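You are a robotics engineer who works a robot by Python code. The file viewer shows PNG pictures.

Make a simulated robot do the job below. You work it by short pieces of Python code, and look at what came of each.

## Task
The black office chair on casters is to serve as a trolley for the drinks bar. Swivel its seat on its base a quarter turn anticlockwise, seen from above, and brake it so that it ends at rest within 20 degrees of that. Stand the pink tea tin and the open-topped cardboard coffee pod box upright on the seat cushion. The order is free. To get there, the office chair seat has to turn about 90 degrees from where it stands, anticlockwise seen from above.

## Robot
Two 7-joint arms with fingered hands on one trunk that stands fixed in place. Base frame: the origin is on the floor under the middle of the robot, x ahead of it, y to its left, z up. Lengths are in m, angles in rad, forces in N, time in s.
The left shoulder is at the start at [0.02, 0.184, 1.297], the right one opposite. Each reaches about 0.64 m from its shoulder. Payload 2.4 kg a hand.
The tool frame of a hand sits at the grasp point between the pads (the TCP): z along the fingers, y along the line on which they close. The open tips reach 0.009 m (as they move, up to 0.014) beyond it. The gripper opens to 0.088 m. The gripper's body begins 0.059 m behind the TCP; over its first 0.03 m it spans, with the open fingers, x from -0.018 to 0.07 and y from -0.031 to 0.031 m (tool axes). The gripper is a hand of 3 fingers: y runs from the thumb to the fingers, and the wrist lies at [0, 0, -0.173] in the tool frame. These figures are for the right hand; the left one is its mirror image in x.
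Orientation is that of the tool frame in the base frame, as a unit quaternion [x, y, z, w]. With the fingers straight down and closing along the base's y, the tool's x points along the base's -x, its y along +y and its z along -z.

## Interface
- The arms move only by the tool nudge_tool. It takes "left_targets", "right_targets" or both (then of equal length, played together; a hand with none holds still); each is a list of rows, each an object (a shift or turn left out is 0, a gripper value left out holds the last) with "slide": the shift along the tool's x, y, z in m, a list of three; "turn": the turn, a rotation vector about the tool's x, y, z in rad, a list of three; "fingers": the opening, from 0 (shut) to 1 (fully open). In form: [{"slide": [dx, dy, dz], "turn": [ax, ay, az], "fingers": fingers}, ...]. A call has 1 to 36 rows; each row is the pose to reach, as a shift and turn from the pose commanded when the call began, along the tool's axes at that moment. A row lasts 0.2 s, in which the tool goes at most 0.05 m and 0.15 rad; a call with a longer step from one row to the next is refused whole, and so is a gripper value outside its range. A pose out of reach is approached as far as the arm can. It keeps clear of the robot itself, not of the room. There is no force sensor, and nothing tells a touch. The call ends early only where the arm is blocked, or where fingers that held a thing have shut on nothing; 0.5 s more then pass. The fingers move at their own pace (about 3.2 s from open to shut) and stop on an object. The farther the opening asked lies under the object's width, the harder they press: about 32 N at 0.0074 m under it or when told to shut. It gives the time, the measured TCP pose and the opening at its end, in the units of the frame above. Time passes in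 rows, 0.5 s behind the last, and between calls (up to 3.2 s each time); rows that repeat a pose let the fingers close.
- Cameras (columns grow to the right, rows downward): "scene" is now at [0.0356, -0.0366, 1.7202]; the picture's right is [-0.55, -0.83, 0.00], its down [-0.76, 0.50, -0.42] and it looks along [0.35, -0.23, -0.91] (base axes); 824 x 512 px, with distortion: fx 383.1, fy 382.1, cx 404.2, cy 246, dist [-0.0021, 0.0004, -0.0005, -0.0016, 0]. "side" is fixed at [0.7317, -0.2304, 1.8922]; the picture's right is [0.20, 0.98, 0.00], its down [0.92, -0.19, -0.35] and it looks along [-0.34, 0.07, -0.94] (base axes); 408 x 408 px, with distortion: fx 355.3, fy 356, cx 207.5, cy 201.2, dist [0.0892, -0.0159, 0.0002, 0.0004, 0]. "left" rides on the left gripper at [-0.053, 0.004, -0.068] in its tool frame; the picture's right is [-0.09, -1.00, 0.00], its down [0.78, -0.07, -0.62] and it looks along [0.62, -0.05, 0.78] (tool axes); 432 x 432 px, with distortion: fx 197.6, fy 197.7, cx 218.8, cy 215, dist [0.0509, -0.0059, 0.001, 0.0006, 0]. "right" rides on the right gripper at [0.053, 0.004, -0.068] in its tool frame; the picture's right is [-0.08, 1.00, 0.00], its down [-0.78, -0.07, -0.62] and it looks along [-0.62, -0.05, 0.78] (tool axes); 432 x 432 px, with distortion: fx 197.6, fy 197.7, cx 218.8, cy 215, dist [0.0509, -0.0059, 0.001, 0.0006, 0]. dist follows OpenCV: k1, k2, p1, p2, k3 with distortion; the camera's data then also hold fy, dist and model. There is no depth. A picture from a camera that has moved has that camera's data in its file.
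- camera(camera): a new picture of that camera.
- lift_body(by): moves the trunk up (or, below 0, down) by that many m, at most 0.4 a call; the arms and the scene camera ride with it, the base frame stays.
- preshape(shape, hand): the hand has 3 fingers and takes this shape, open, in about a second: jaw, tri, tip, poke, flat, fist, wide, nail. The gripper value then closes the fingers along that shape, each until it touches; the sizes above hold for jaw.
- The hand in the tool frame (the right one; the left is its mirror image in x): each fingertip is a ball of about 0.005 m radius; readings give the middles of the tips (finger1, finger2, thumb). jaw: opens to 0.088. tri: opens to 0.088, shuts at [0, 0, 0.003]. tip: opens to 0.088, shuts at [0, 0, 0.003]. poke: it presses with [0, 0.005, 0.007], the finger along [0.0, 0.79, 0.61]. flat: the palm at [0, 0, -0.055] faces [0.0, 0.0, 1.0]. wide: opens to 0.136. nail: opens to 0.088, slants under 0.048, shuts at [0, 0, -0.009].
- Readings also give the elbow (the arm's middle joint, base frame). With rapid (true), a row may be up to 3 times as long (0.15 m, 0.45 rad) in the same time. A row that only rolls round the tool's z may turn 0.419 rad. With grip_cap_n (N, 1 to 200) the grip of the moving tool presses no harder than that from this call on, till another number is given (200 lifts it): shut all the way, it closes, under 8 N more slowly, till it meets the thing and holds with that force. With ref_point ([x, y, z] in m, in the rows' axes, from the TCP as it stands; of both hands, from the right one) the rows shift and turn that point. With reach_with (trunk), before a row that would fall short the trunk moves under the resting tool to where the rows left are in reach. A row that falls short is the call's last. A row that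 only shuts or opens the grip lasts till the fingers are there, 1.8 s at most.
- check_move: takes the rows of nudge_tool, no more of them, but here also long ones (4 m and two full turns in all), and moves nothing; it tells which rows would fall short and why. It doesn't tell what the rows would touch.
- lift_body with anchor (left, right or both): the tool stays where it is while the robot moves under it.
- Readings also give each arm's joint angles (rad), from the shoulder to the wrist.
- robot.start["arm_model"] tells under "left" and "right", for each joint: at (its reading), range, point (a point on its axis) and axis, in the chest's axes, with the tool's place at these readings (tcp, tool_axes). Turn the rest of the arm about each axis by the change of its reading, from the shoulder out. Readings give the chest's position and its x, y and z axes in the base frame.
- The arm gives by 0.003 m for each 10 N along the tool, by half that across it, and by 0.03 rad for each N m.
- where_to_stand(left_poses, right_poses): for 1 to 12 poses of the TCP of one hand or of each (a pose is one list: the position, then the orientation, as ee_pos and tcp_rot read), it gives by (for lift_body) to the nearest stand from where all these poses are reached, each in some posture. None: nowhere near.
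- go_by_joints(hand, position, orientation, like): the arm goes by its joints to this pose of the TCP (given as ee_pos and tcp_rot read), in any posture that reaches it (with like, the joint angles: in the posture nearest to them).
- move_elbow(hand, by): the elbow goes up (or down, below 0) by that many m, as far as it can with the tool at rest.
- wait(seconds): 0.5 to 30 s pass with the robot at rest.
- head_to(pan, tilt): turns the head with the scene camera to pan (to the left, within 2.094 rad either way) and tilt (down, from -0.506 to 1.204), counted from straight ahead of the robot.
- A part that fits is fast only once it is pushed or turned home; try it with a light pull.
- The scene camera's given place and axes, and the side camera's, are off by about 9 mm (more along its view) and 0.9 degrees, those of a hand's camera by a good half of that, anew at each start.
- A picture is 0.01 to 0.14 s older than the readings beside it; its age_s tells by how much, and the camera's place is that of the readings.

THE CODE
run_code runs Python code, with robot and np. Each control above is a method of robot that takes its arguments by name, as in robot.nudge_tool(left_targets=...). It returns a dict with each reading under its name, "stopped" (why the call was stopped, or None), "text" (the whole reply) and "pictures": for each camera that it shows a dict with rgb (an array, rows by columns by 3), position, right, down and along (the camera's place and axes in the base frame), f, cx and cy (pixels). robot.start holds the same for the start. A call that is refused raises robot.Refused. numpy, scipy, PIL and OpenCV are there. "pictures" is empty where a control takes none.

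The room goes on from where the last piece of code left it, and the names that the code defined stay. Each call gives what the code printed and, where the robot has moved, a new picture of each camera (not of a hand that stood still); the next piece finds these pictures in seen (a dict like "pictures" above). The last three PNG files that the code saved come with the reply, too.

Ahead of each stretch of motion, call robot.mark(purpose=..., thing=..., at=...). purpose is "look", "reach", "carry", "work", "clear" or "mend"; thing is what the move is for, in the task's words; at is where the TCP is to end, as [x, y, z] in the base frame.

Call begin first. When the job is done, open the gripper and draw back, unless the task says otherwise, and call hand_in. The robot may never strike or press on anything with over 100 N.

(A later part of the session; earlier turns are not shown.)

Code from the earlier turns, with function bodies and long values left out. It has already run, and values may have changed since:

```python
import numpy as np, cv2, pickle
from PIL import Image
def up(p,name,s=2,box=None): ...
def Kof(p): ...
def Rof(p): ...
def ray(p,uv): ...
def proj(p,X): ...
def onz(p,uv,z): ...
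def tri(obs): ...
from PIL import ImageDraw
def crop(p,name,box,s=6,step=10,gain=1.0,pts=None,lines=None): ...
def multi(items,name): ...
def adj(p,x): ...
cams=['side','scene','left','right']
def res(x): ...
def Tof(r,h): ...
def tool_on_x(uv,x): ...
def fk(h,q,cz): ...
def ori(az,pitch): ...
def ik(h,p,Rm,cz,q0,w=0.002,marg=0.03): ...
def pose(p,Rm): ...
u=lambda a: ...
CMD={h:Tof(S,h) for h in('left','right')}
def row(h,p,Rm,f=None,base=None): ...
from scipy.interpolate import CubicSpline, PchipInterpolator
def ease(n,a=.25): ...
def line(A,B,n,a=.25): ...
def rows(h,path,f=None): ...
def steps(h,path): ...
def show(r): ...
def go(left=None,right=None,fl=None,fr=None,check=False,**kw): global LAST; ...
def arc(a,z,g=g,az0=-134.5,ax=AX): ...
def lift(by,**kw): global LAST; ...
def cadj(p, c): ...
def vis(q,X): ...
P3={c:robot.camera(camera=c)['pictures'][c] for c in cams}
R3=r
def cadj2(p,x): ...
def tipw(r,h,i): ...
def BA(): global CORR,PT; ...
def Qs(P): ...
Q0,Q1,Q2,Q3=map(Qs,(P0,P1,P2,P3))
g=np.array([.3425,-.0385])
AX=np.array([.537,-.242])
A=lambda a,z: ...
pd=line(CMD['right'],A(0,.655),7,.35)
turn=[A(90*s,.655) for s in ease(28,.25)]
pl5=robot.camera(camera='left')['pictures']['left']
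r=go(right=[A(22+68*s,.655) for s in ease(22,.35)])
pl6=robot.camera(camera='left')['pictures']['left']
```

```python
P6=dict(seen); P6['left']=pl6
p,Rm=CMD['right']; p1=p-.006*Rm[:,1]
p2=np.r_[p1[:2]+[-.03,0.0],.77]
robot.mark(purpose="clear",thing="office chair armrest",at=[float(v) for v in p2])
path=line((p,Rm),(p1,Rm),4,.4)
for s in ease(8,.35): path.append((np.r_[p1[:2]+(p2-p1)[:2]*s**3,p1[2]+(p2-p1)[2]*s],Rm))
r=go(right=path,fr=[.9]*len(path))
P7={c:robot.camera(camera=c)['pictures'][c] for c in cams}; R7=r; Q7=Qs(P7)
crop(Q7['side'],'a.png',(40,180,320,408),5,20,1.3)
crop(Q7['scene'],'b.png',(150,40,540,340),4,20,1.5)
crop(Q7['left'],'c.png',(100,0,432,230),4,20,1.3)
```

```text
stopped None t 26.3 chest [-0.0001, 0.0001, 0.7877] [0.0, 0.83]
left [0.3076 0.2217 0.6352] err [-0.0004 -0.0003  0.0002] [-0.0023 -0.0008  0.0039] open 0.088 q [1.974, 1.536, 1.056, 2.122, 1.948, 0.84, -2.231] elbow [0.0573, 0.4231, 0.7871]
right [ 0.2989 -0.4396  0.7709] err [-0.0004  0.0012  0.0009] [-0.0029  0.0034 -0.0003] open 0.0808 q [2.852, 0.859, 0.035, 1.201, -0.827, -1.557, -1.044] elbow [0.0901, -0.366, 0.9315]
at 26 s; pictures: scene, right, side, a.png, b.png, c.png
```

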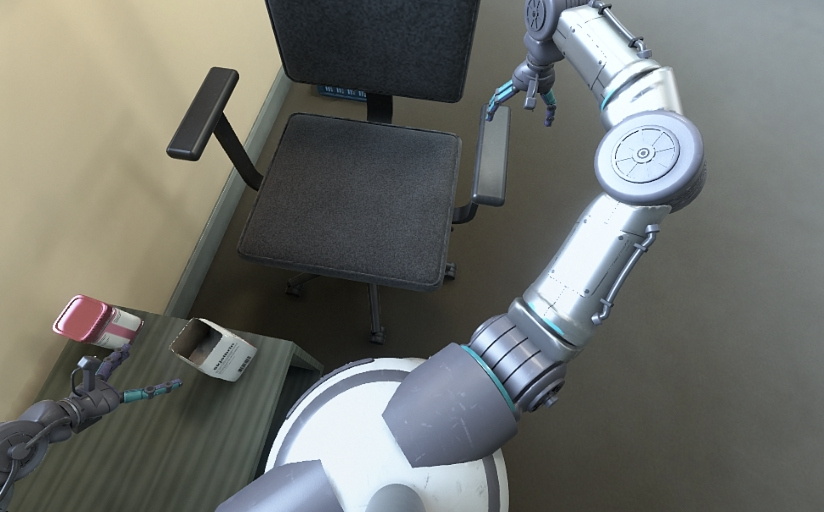

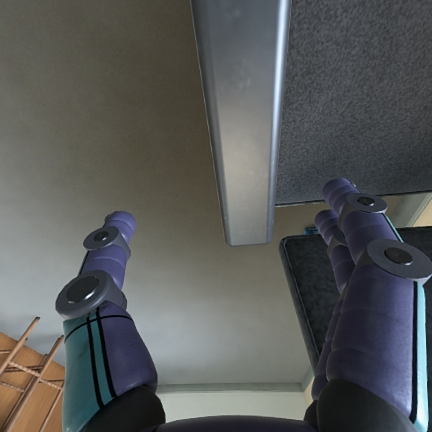

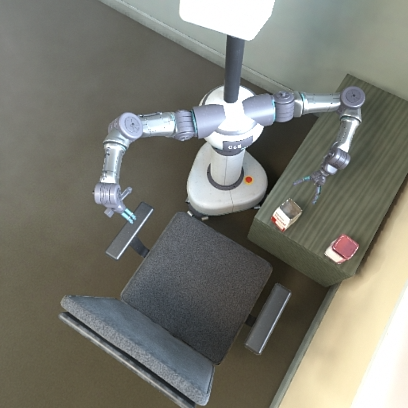

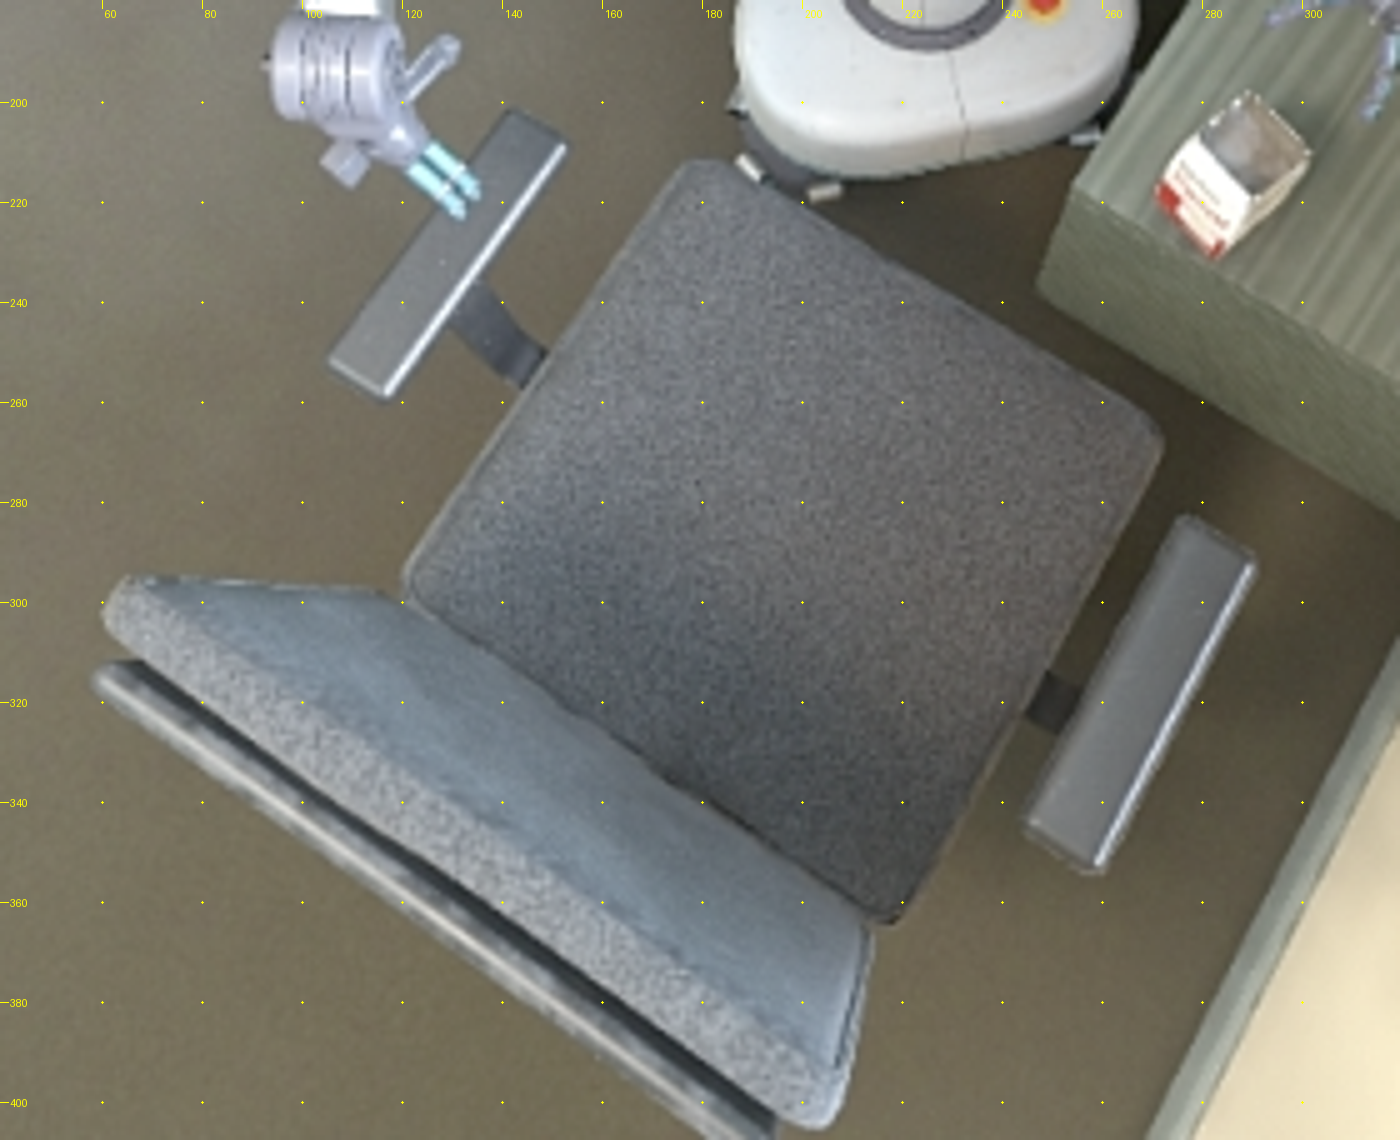

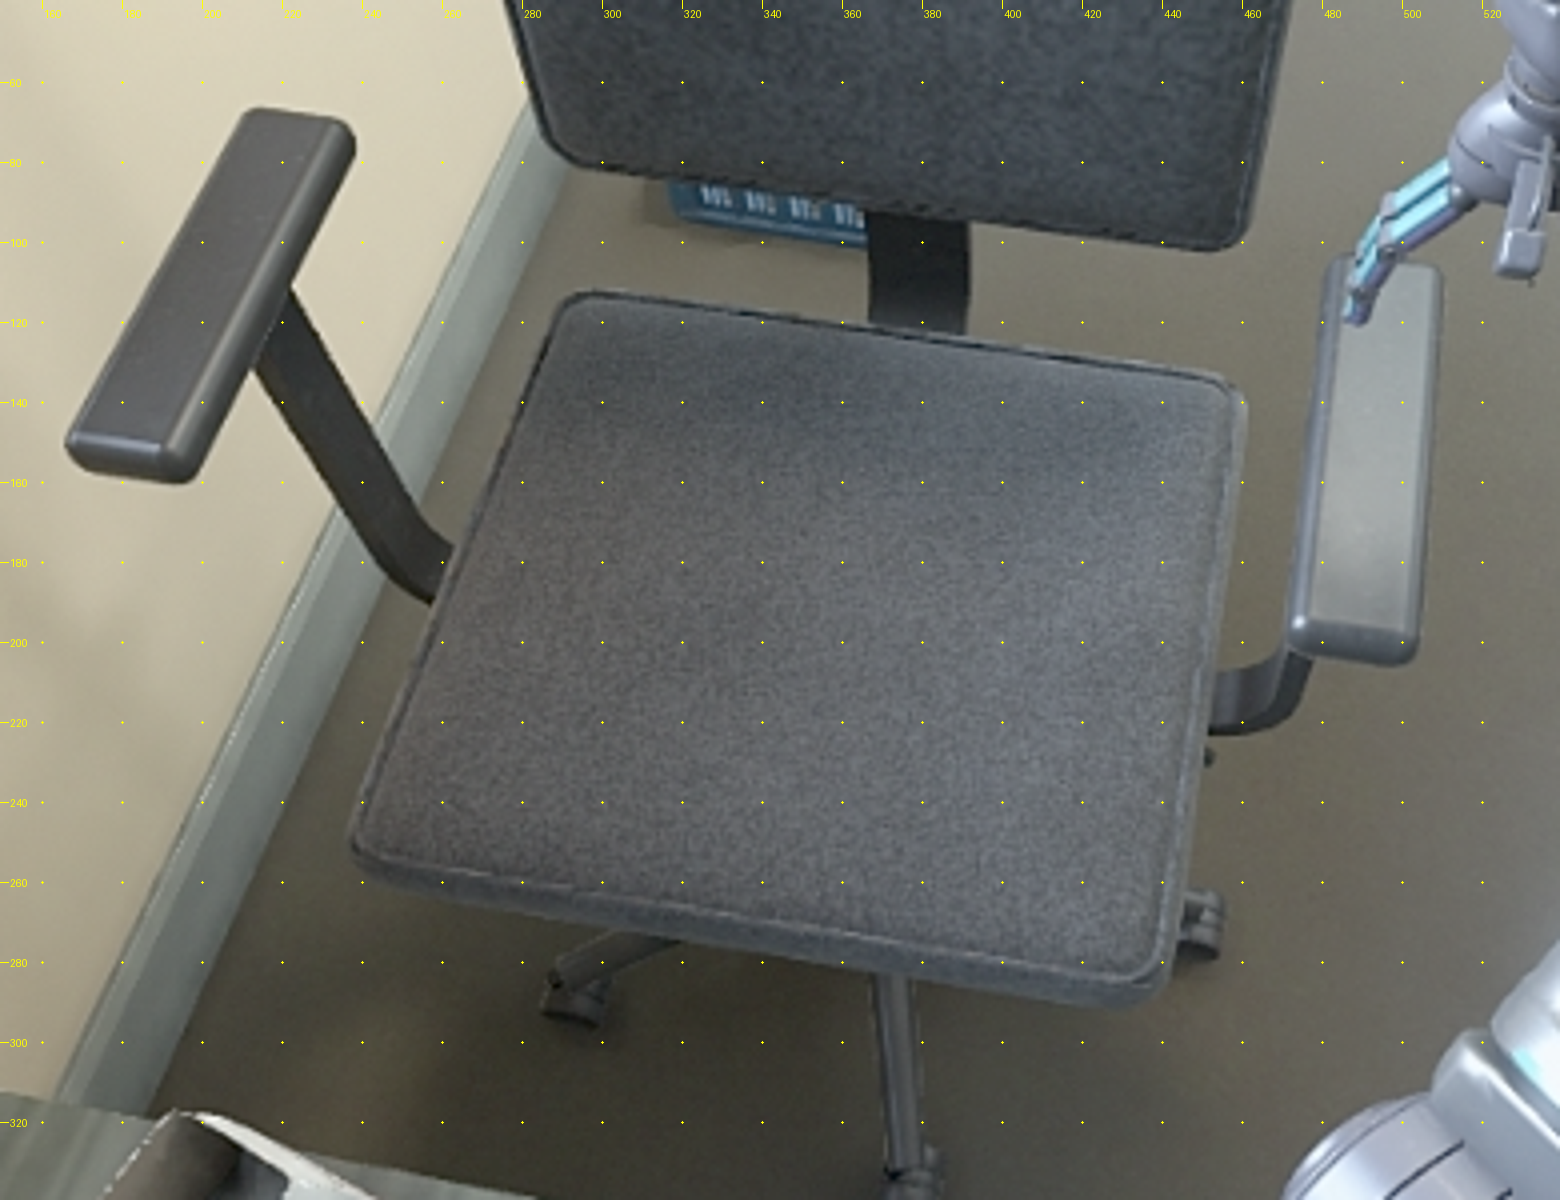

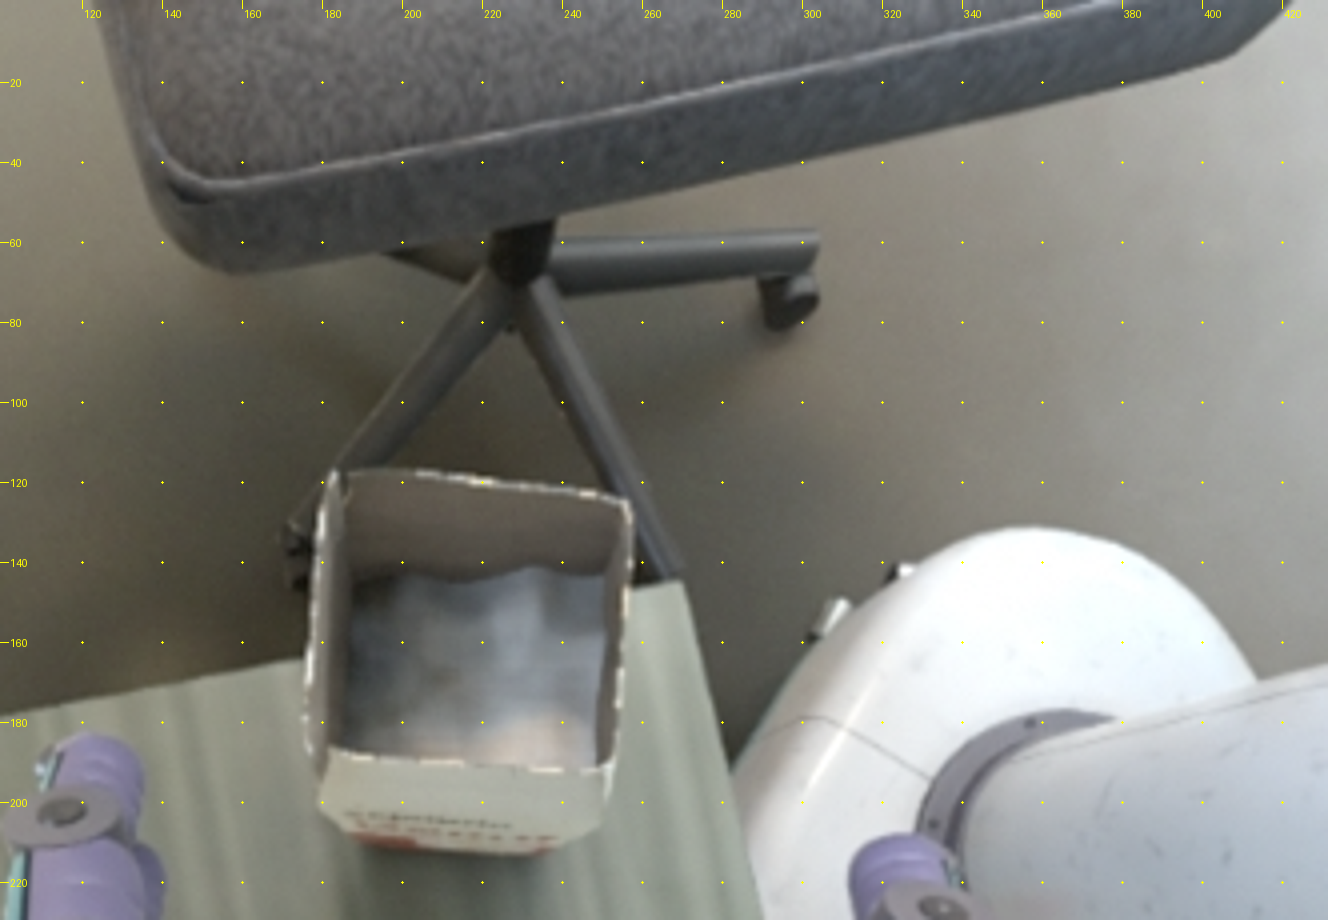

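```python
def mid(q,L,z): return np.mean([onz(q,uv,z) for uv in L],0)
n0=mid(Q0['side'],[(216.7,191.5),(210.7,201),(269.3,223),(263.3,232.5)],.665); f0=mid(Q0['side'],[(124,327),(114.7,339.7),(180,369),(171,383)],.665)
n1=mid(Q7['side'],[(142,201.5),(153,208.5),(105.3,252),(116.5,259.5)],.665); f1=mid(Q7['side'],[(277,282.5),(291,292),(245,345),(259,354.5)],.665)
ang=lambda v:np.degrees(np.arctan2(v[1],v[0]))
print('turn',ang(f1-n1)-ang(f0-n0),ang(f1-n1),(n0+f0)/2,(n1+f1)/2)
print('piping corner',tri([(Q7['left'],(144,43)),(Q7['scene'],(240.5,251))]))
print('piping corner',tri([(Q7['left'],(144,43)),(Q7['scene'],(240.5,251)),(Q7['side'],(271.5,266.5))]))
print('piping 2',tri([(Q7['scene'],(435,282.5)),(Q7['side'],(178.5,211.5))]))
print('cab',tri([(Q7['left'],(269.5,144.7)),(Q7['side'],(254.5,217)),(Q3['scene'],(291.7,341)),(Q3['right'],(160.5,74.5))]))
def ortho(q,c,z,half=.05,res=.001,az=45):
    a=np.arange(-half,half,res); U,V=np.meshgrid(a,a)
    X=np.c_[np.array(c)+U.reshape(-1,1)*u(az)+V.reshape(-1,1)*u(az-90),np.full(U.size,z)]
    uv=proj(q,X).reshape(*U.shape,2).astype(np.float32)
    return cv2.remap(q['rgb'],uv[...,0],uv[...,1],cv2.INTER_CUBIC)
def bp(im,s1=2,s2=8):
    gI=im.astype(np.float32).mean(2); d=cv2.GaussianBlur(gI,(0,0),s1)-cv2.GaussianBlur(gI,(0,0),s2); return d
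def patch_tri(qa,qb,c,z,half=.04,srch=.02):
    a=bp(ortho(qa,c,z,half+srch)); b=bp(ortho(qb,c,z,half+srch)); k=int(round(srch*1000))
    m=cv2.matchTemplate(b,a[k:-k,k:-k],cv2.TM_CCOEFF_NORMED); _,mx,_,loc=cv2.minMaxLoc(m)
    c2=np.array(c)+(loc[0]-k)*.001*u(45)+(loc[1]-k)*.001*u(-45)
    return round(mx,2),tri([(qa,proj(qa,np.r_[c,z])[0]),(qb,proj(qb,np.r_[c2,z])[0])])
for c in[(.42,-.25),(.45,-.3),(.5,-.35),(.38,-.24),(.48,-.22)]:
    print(c,patch_tri(Q7['scene'],Q7['right'],c,.46)); print('   ',patch_tri(Q7['scene'],Q7['side'],c,.46))
for c in[(.49,-.03),(.44,-.08)]:
    print(c,patch_tri(Q7['left'],Q7['scene'],c,.46,.025,.015))
Image.fromarray(np.hstack([ortho(q,(.338,.173),.565,.07,.00025,29) for q in(Q7['left'],Q2['left'],Q7['scene'])])).save('a.png')
Image.fromarray(np.hstack([ortho(q,(.515,.348),.525,.07,.00025,38) for q in(Q2['left'],Q7['scene'],Q7['side'])])).save('b.png')
crop(Q7['scene'],'c.png',(40,280,270,400),7,10,1.2)
```

```text
turn 91.35707549130576 46.613500522924205 [ 0.5427 -0.2352  0.665 ] [ 0.5222 -0.2341  0.665 ]
piping corner (array([0.5248, 0.058 , 0.4523]), [array([1. , 0.9]), array([-0.5, -0.5])])
piping corner (array([0.5262, 0.0609, 0.4526]), [array([-1. ,  1.8]), array([-2. , -0.4]), array([-1.5, -0.4])])
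piping 2 (array([ 0.2253, -0.2578,  0.4532]), [array([ 1.2, -0.3]), array([0.6, 0.1])])
cab (array([0.2986, 0.0582, 0.4112]), [array([-0.4,  0.8]), array([-0.4, -0.5]), array([-0.1, -0.7]), array([ 0.1, -1.2])])
(0.42, -0.25) (0.22, (array([ 0.419 , -0.2492,  0.4629]), [array([-0.1, -0.1]), array([-0.2, -0.2])]))
    (0.7, (array([ 0.4185, -0.2492,  0.463 ]), [array([ 0., -0.]), array([ 0., -0.])]))
(0.45, -0.3) (0.91, (array([ 0.4484, -0.2985,  0.4645]), [array([-0.2, -0.3]), array([-0.3, -0.3])]))
    (0.68, (array([ 0.4479, -0.2985,  0.464 ]), [array([-0.1,  0. ]), array([-0., -0.])]))
(0.5, -0.35) (0.87, (array([ 0.4995, -0.349 ,  0.4631]), [array([-0.2, -0.4]), array([-0.4, -0.5])]))
    (0.73, (array([ 0.4988, -0.3488,  0.4622]), [array([-0.2,  0. ]), array([-0.1, -0. ])]))
(0.38, -0.24) (0.12, (array([ 0.3656, -0.2375,  0.4741]), [array([2.4, 2.5]), array([5.8, 3.2])]))
    (0.73, (array([ 0.3777, -0.239 ,  0.4649]), [array([ 0.1, -0. ]), array([0.1, 0. ])]))
(0.48, -0.22) (0.19, (array([ 0.4795, -0.2194,  0.4628]), [array([-0.2, -0.3]), array([-0.5, -0.5])]))
    (0.63, (array([ 0.4794, -0.2195,  0.4612]), [array([-0.1,  0. ]), array([-0.1, -0. ])]))
(0.49, -0.03) (0.26, (array([ 0.4871, -0.0251,  0.4653]), [array([-0.2, -0.4]), array([0.1, 0.2])]))
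(0.44, -0.08) (0.22, (array([ 0.4434, -0.074 ,  0.4691]), [array([-3. , -5.9]), array([1.4, 2.9])]))
at 26 s; pictures: a.png, b.png, c.png
```

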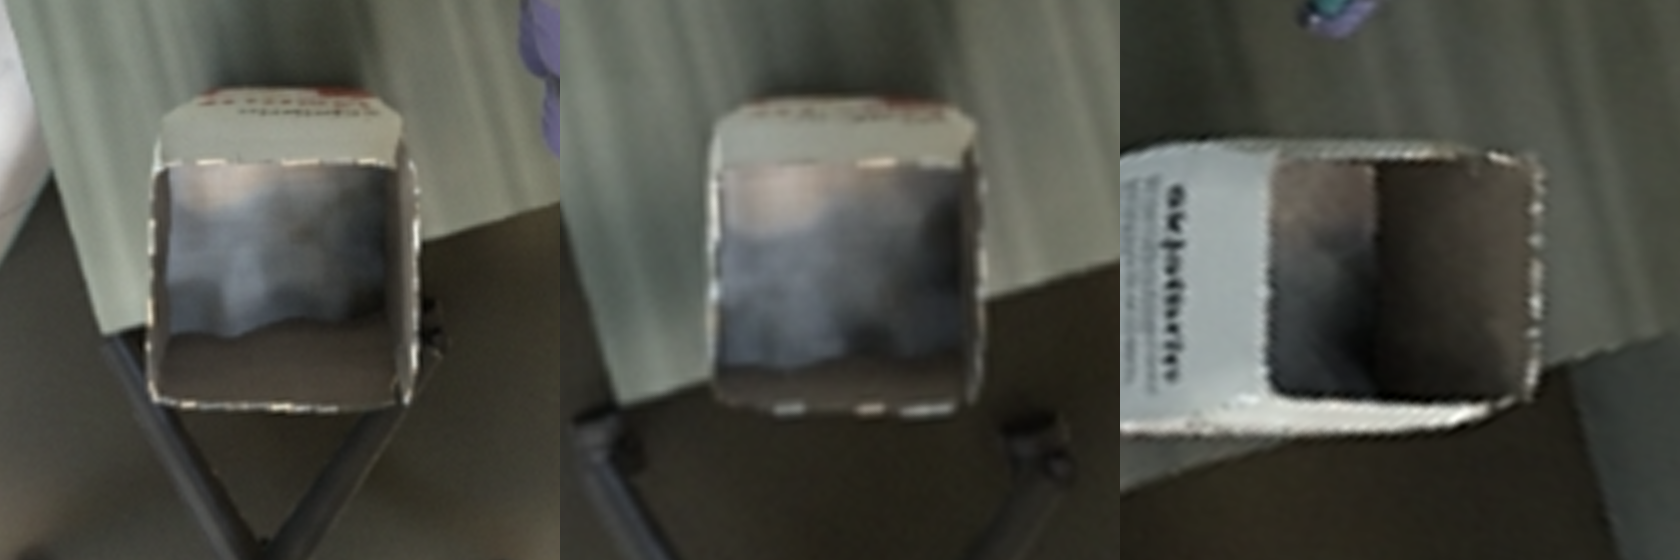

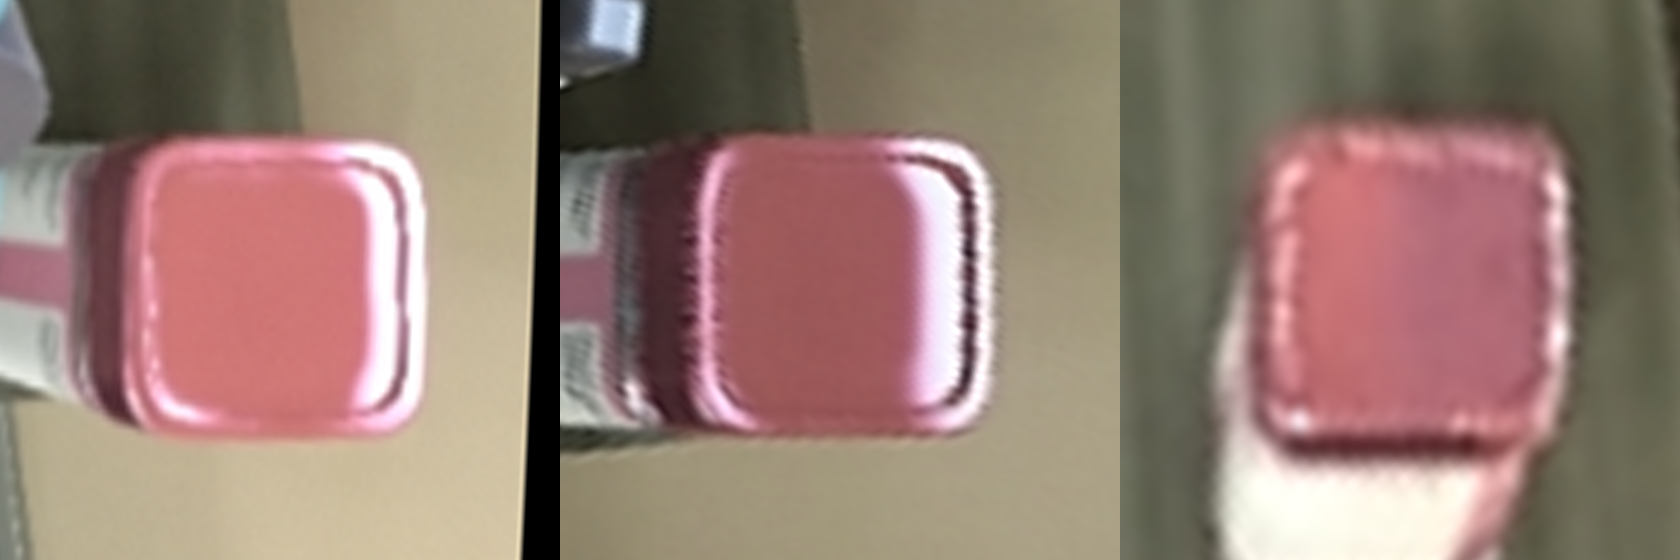

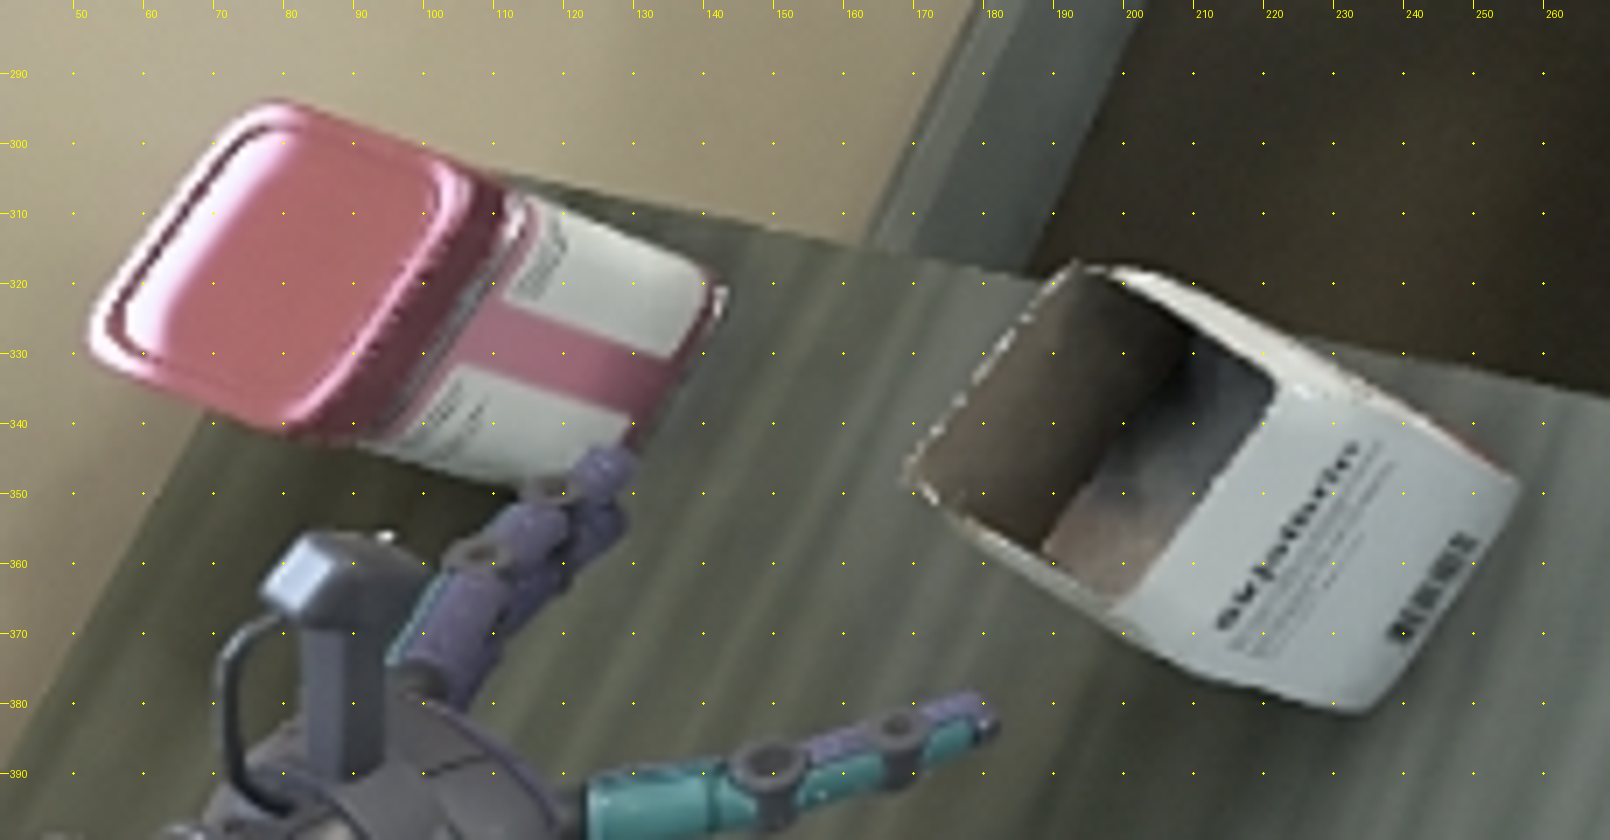

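```python
SC=np.array([.522,-.237]); fw=u(136.6); lt=u(46.6)
def spline(W,n,a=.25):
    # W: rows x,y,z,az,pitch
    W=np.array(W,float); d=np.sqrt((np.diff(W[:,:3],axis=0)**2).sum(1)+(np.radians(np.diff(W[:,3:],axis=0))**2).sum(1)*.2**2)**.7
    t=np.r_[0,np.cumsum(d)]/d.sum(); f=PchipInterpolator(t,W)
    return [(w[:3],ori(w[3],w[4])) for w in f(ease(n,a))]
bg=np.r_[np.array([.3393,.1726])+.002*u(-61),.5505]; BP=46
bpl=np.r_[SC+.102*fw-.062*lt,bg[2]+.052]
app=line(CMD['left'],(bg,ori(-61,BP)),8,.35)
Wb=[[*bg,-61,BP],[bg[0]+.002,bg[1]-.008,bg[2]+.055,-61,BP],[.37,.06,bg[2]+.095,-60,BP],[bpl[0]-.002,bpl[1]+.02,bpl[2]+.035,-58,BP],[*(bpl+[0,0,.012]),-58,BP]]
car=spline(Wb,20)
print(go(app+car+[(bpl,ori(-58,BP))],check=True))
q=np.array(LAST['left_joint angles']); print(ik('left',bpl,ori(-58,BP),.787,q))
TP=30
tg=np.r_[np.array([.5162,.3464])-.016*u(38),.487]
tpl=np.r_[SC+.10*fw+.062*lt-.016*u(-40),tg[2]+.052]
print(ik('left',tg,ori(38,TP),.787,q)); print(ik('left',tpl,ori(-40,TP),.787,q))
print(go([app[-1],car[8],(bpl,ori(-58,BP)),(np.array([.39,-.13,.68]),ori(-50,BP)),(np.array([.46,.1,.62]),ori(-10,40)),(tg+np.r_[-.06*u(38),.035],ori(38,TP)),(tg,ori(38,TP)),(tg+[0,0,.09],ori(38,TP)),(np.array([.52,.1,.58]),ori(-5,TP)),(tpl+[0,0,.03],ori(-40,TP)),(tpl,ori(-40,TP))],check=True))
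```

```text
every row is in reach
left fingertips at the last pose, as now bent (base frame): [[0.45, -0.193, 0.606], [0.443, -0.183, 0.595], [0.362, -0.24, 0.601]]
(array([ 1.6196, -0.3714,  1.1244,  0.8563,  1.7082,  0.5051, -1.2755]), np.float64(9.85211999801781e-05), array([0.2343, 0.0756, 0.7864]))
(array([ 2.9371,  2.5356, -0.0337,  1.8399, -0.3036,  0.6611, -0.438 ]), np.float64(0.14357441280011266), array([0.0053, 0.3198, 0.5889]))
(array([ 1.6327, -0.3714,  0.3389,  0.9734,  2.8323, -0.3318, -1.7052]), np.float64(0.0012909013377406082), array([0.2405, 0.0895, 0.7762]))
every row is in reach
left fingertips at the last pose, as now bent (base frame): [[0.515, -0.08, 0.545], [0.509, -0.075, 0.531], [0.448, -0.153, 0.538]]
at 26 s; pictures: scene, side
```

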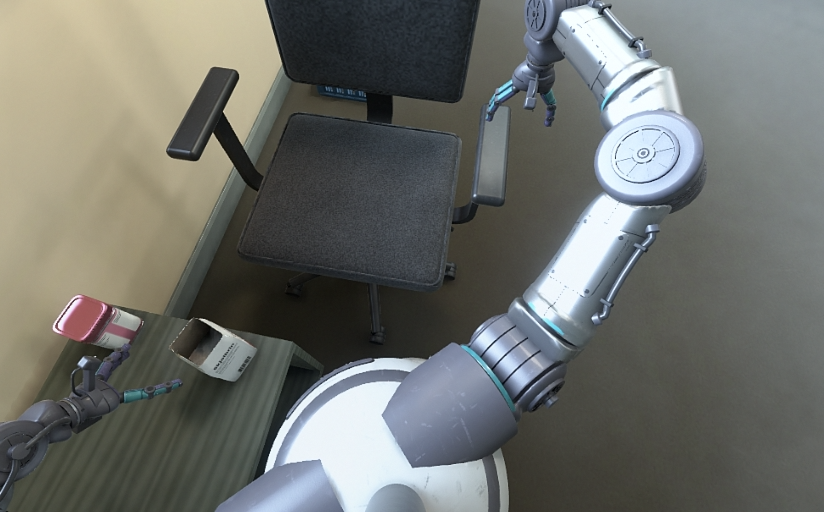

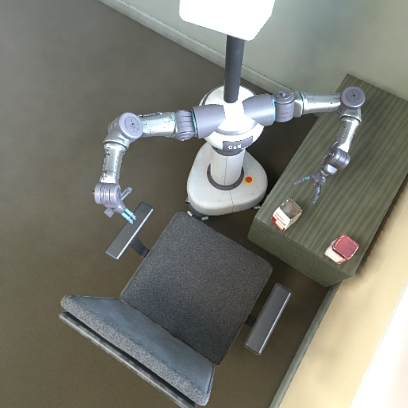

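```python
def tool_slice(q,r,h,x,name=None,res=.0002):
    p,Rm=Tof(r,h); Y,Z=np.meshgrid(np.arange(-.07,.07,res),np.arange(.02,-.065,-res))
    X=p+np.c_[np.full(Y.size,x),Y.ravel(),Z.ravel()]@Rm.T
    uv=proj(q,X).reshape(*Y.shape,2).astype(np.float32)
    im=Image.fromarray(cv2.remap(q['rgb'],uv[...,0],uv[...,1],cv2.INTER_CUBIC)); d=ImageDraw.Draw(im)
    for y in range(-60,70,10):
        d.text(((y+70)*.001/res,0),str(y),fill='yellow')
        for z in range(-60,20,10):
            a,b=(y+70)*.001/res,(20-z)*.001/res; d.ellipse([a-1.5,b-1.5,a+1.5,b+1.5],fill='yellow'); d.text((0,b),str(z),fill='yellow')
    return np.array(im)
Image.fromarray(np.vstack([np.hstack([tool_slice(Q7['left'],R7,'left',-.008),tool_slice(Q7['left'],R7,'left',0)]),np.hstack([tool_slice(Q3['right'],R3,'right',.008),tool_slice(Q3['right'],R3,'right',0)])])).save('a.png')
```

```text
at 26 s; pictures: a.png
```

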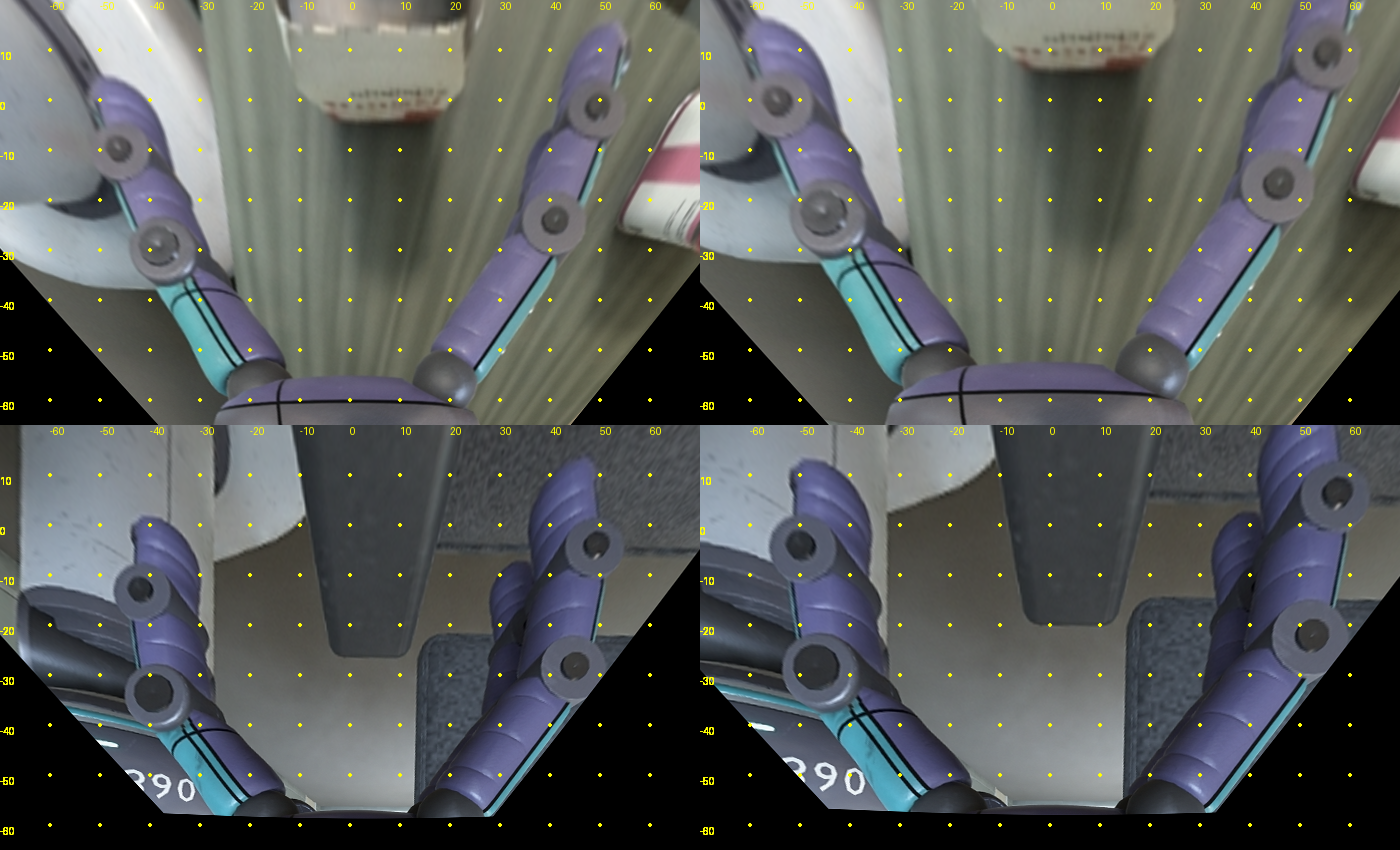

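```python
bg[2]=.551
robot.mark(purpose="reach",thing="cardboard coffee pod box",at=[float(v) for v in bg])
app=line(CMD['left'],(bg,ori(-61,BP)),9,.35)
r=go(app,fl=list(np.linspace(1,.92,9)))
P8={c:robot.camera(camera=c)['pictures'][c] for c in ('left','scene','side')}; R8=r
multi([(P8['left'],(0,0,432,432),2,40),(P8['scene'],(100,270,280,420),5,20)],'a.png')
print(r['left_fingertips'])
```

```text
stopped None t 28.6 chest [-0.0, 0.0001, 0.7877] [0.0, 0.83]
left [0.3401 0.1694 0.5506] err [-0.0002 -0.0015 -0.0004] [-0.0014  0.0009 -0.0071] open 0.0808 q [1.691, 1.18, 0.935, 1.965, 1.92, 0.363, -2.248] elbow [0.1316, 0.3996, 0.7844]
right [ 0.2991 -0.4397  0.7707] err [-0.0002  0.0011  0.0007] [-0.0029  0.0034 -0.0003] open 0.0808 q [2.852, 0.859, 0.037, 1.201, -0.827, -1.557, -1.044] elbow [0.0901, -0.366, 0.9315]
[[-0.0081, 0.0447, 0.0039], [0.0086, 0.0451, 0.0042], [-0.0005, -0.0458, 0.0034]]
at 29 s; pictures: scene, left, side, a.png
```

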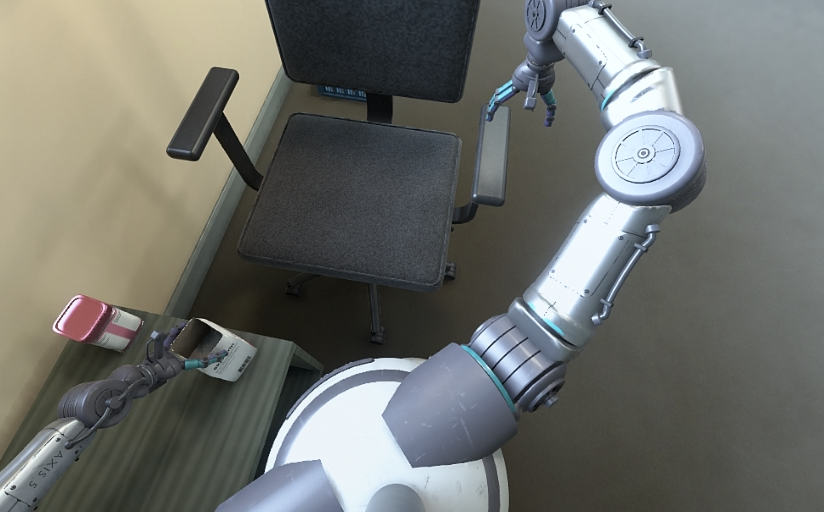

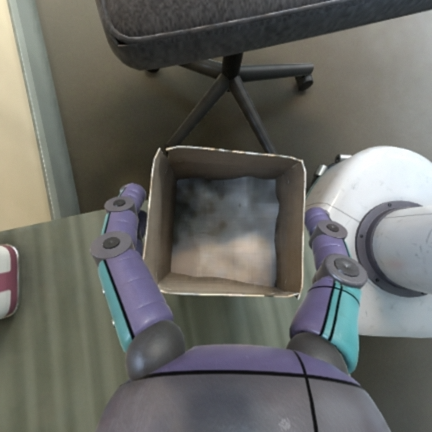

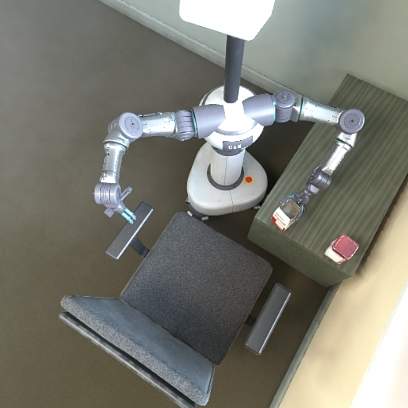

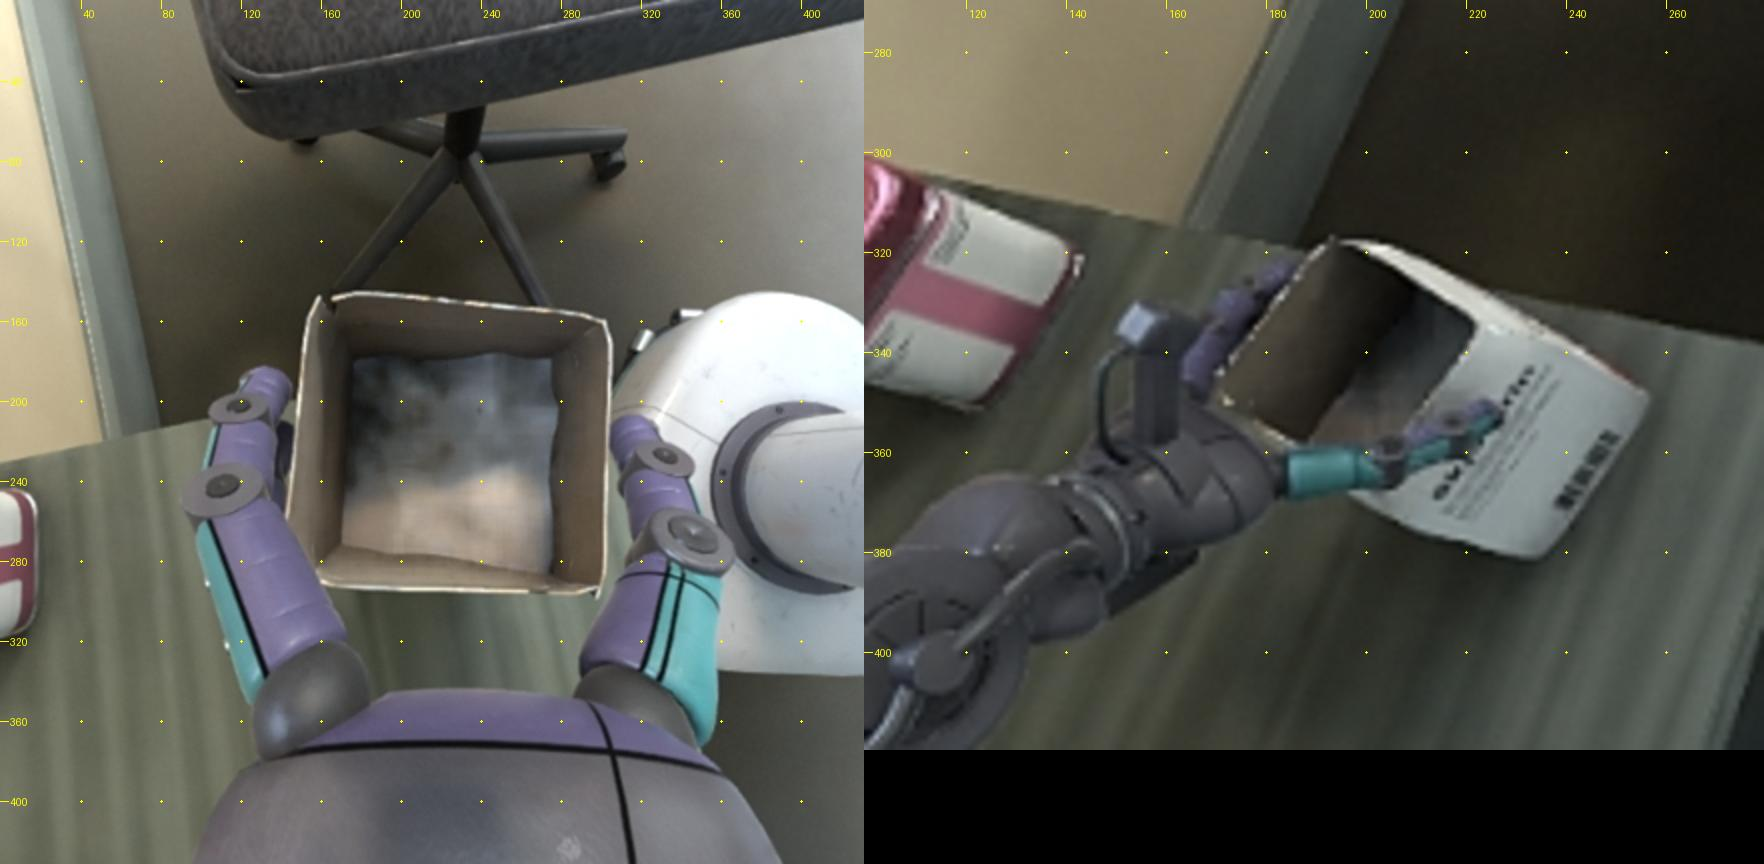

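```python
r=go([CMD['left']],fl=.6,grip_cap_n=12)
print(r['left_fingertips'])
P9={c:robot.camera(camera=c)['pictures'][c] for c in ('left','scene','side')}; R9=r
if .058<r['left_opening']<.076:
    robot.mark(purpose="carry",thing="cardboard coffee pod box",at=[float(v) for v in bpl])
    r=go(line(CMD['left'],(bg+[0,0,.04],ori(-61,BP)),5,.4))
    P10={c:robot.camera(camera=c)['pictures'][c] for c in ('left','scene','side')}; R10=r
    multi([(P9['left'],(60,100,400,360),2,40),(P10['left'],(60,100,400,360),2,40)],'a.png')
```

```text
stopped None t 29.8 chest [-0.0001, 0.0001, 0.7877] [0.0, 0.83]
left [0.3401 0.1696 0.5511] err [-0.0002 -0.0013  0.0001] [-0.0017  0.0019 -0.0046] open 0.0677 q [1.691, 1.182, 0.937, 1.965, 1.923, 0.365, -2.25] elbow [0.1282, 0.3985, 0.7849]
right [ 0.2991 -0.4396  0.7707] err [-0.0002  0.0012  0.0007] [-0.0029  0.0034 -0.0003] open 0.0808 q [2.852, 0.859, 0.037, 1.201, -0.827, -1.557, -1.044] elbow [0.0901, -0.366, 0.9315]
[[-0.0088, 0.0369, 0.0035], [0.0083, 0.038, 0.0038], [0.0002, -0.0389, 0.0032]]
stopped None t 31.2 chest [-0.0, 0.0001, 0.7877] [0.0, 0.83]
left [0.3397 0.1707 0.5905] err [-0.0006 -0.0002 -0.0005] [-0.001  -0.0007 -0.0036] open 0.0668 q [1.829, 1.237, 0.953, 2.037, 1.899, 0.487, -2.152] elbow [0.119, 0.4035, 0.798]
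right [ 0.2991 -0.4396  0.7707] err [-0.0002  0.0012  0.0007] [-0.0003  0.0045 -0.0003] open 0.0808 q [2.852, 0.859, 0.037, 1.201, -0.827, -1.557, -1.044] elbow [0.0901, -0.366, 0.9315]
at 31 s; pictures: scene, left, side, a.png
```

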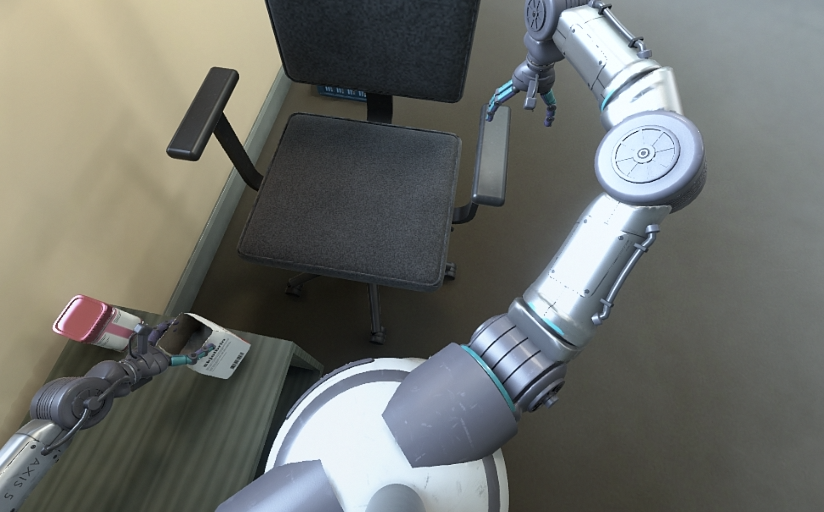

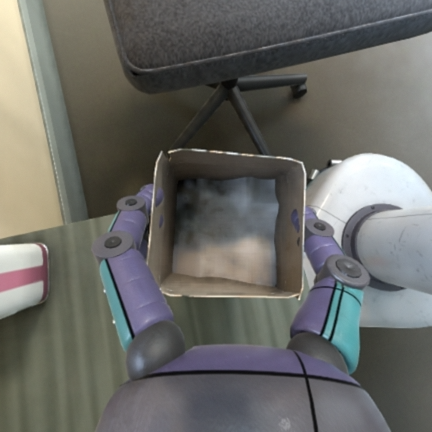

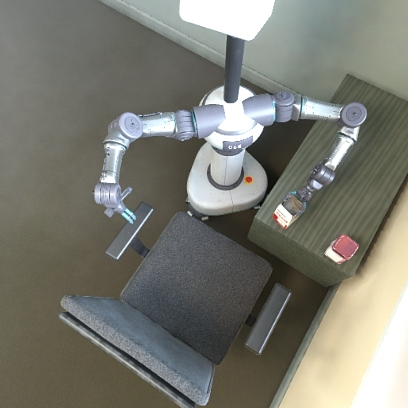

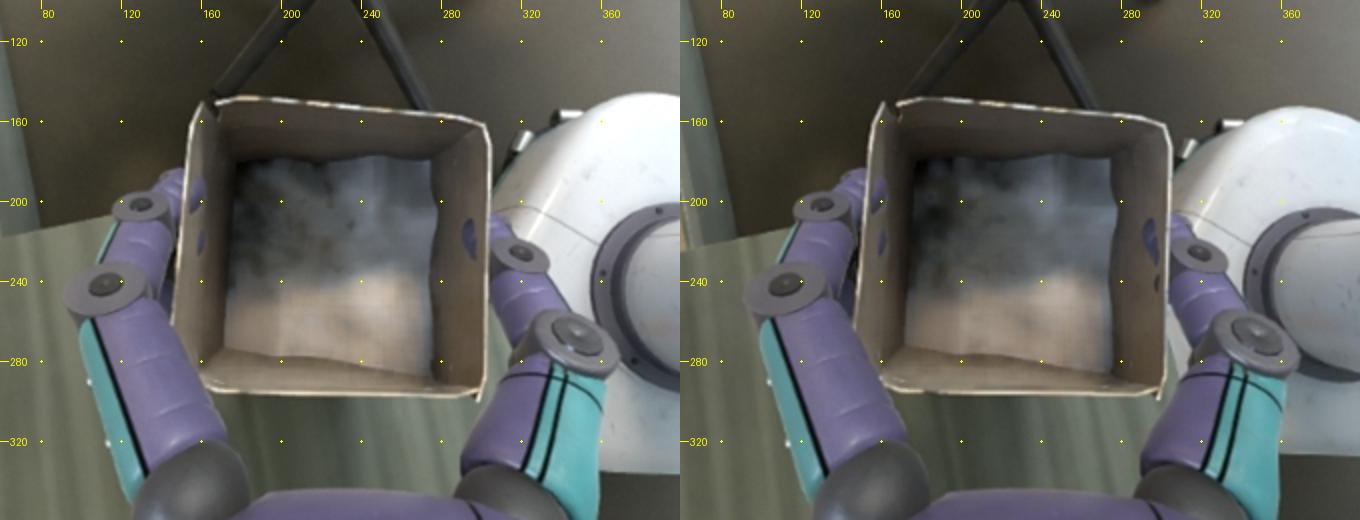

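```python
Wb=[[*(bg+[0,0,.04]),-61,BP],[.349,.125,bg[2]+.078,-61,BP],[.374,-.01,bg[2]+.095,-60,BP],[bpl[0]-.005,bpl[1]+.03,bpl[2]+.034,-58,BP],[*(bpl+[0,0,.009]),-58,BP]]
car=spline(Wb,18,.35); print(steps('left',car))
t=go(car+[(bpl,ori(-58,BP))],check=True); print(t)
if t.startswith('every'):
    r=go(car)
    P11={c:robot.camera(camera=c)['pictures'][c] for c in cams}; R11=r
    multi([(P11['left'],(60,100,400,360),2,40),(P11['scene'],(280,140,460,300),5,20,1.4)],'a.png')
```

```text
(np.float64(0.04461217078918802), 0.010605572673874249)
every row is in reach
left fingertips at the last pose, as now bent (base frame): [[0.44, -0.2, 0.605], [0.435, -0.19, 0.594], [0.372, -0.235, 0.601]]
stopped None t 35.1 chest [0.0001, -0.0001, 0.7877] [0.0, 0.83]
left [ 0.4034 -0.2123  0.6099] err [-0.0019 -0.0003 -0.0016] [ 0.0018  0.0025 -0.0032] open 0.0664 q [1.616, -0.349, 1.197, 0.887, 1.63, 0.557, -1.25] elbow [0.2366, 0.0795, 0.7893]
right [ 0.2992 -0.4398  0.7705] err [-0.0001  0.001   0.0005] [-0.0003  0.0045 -0.0003] open 0.0808 q [2.852, 0.859, 0.037, 1.201, -0.827, -1.557, -1.044] elbow [0.0901, -0.366, 0.9315]
at 35 s; pictures: scene, left, side, a.png
```

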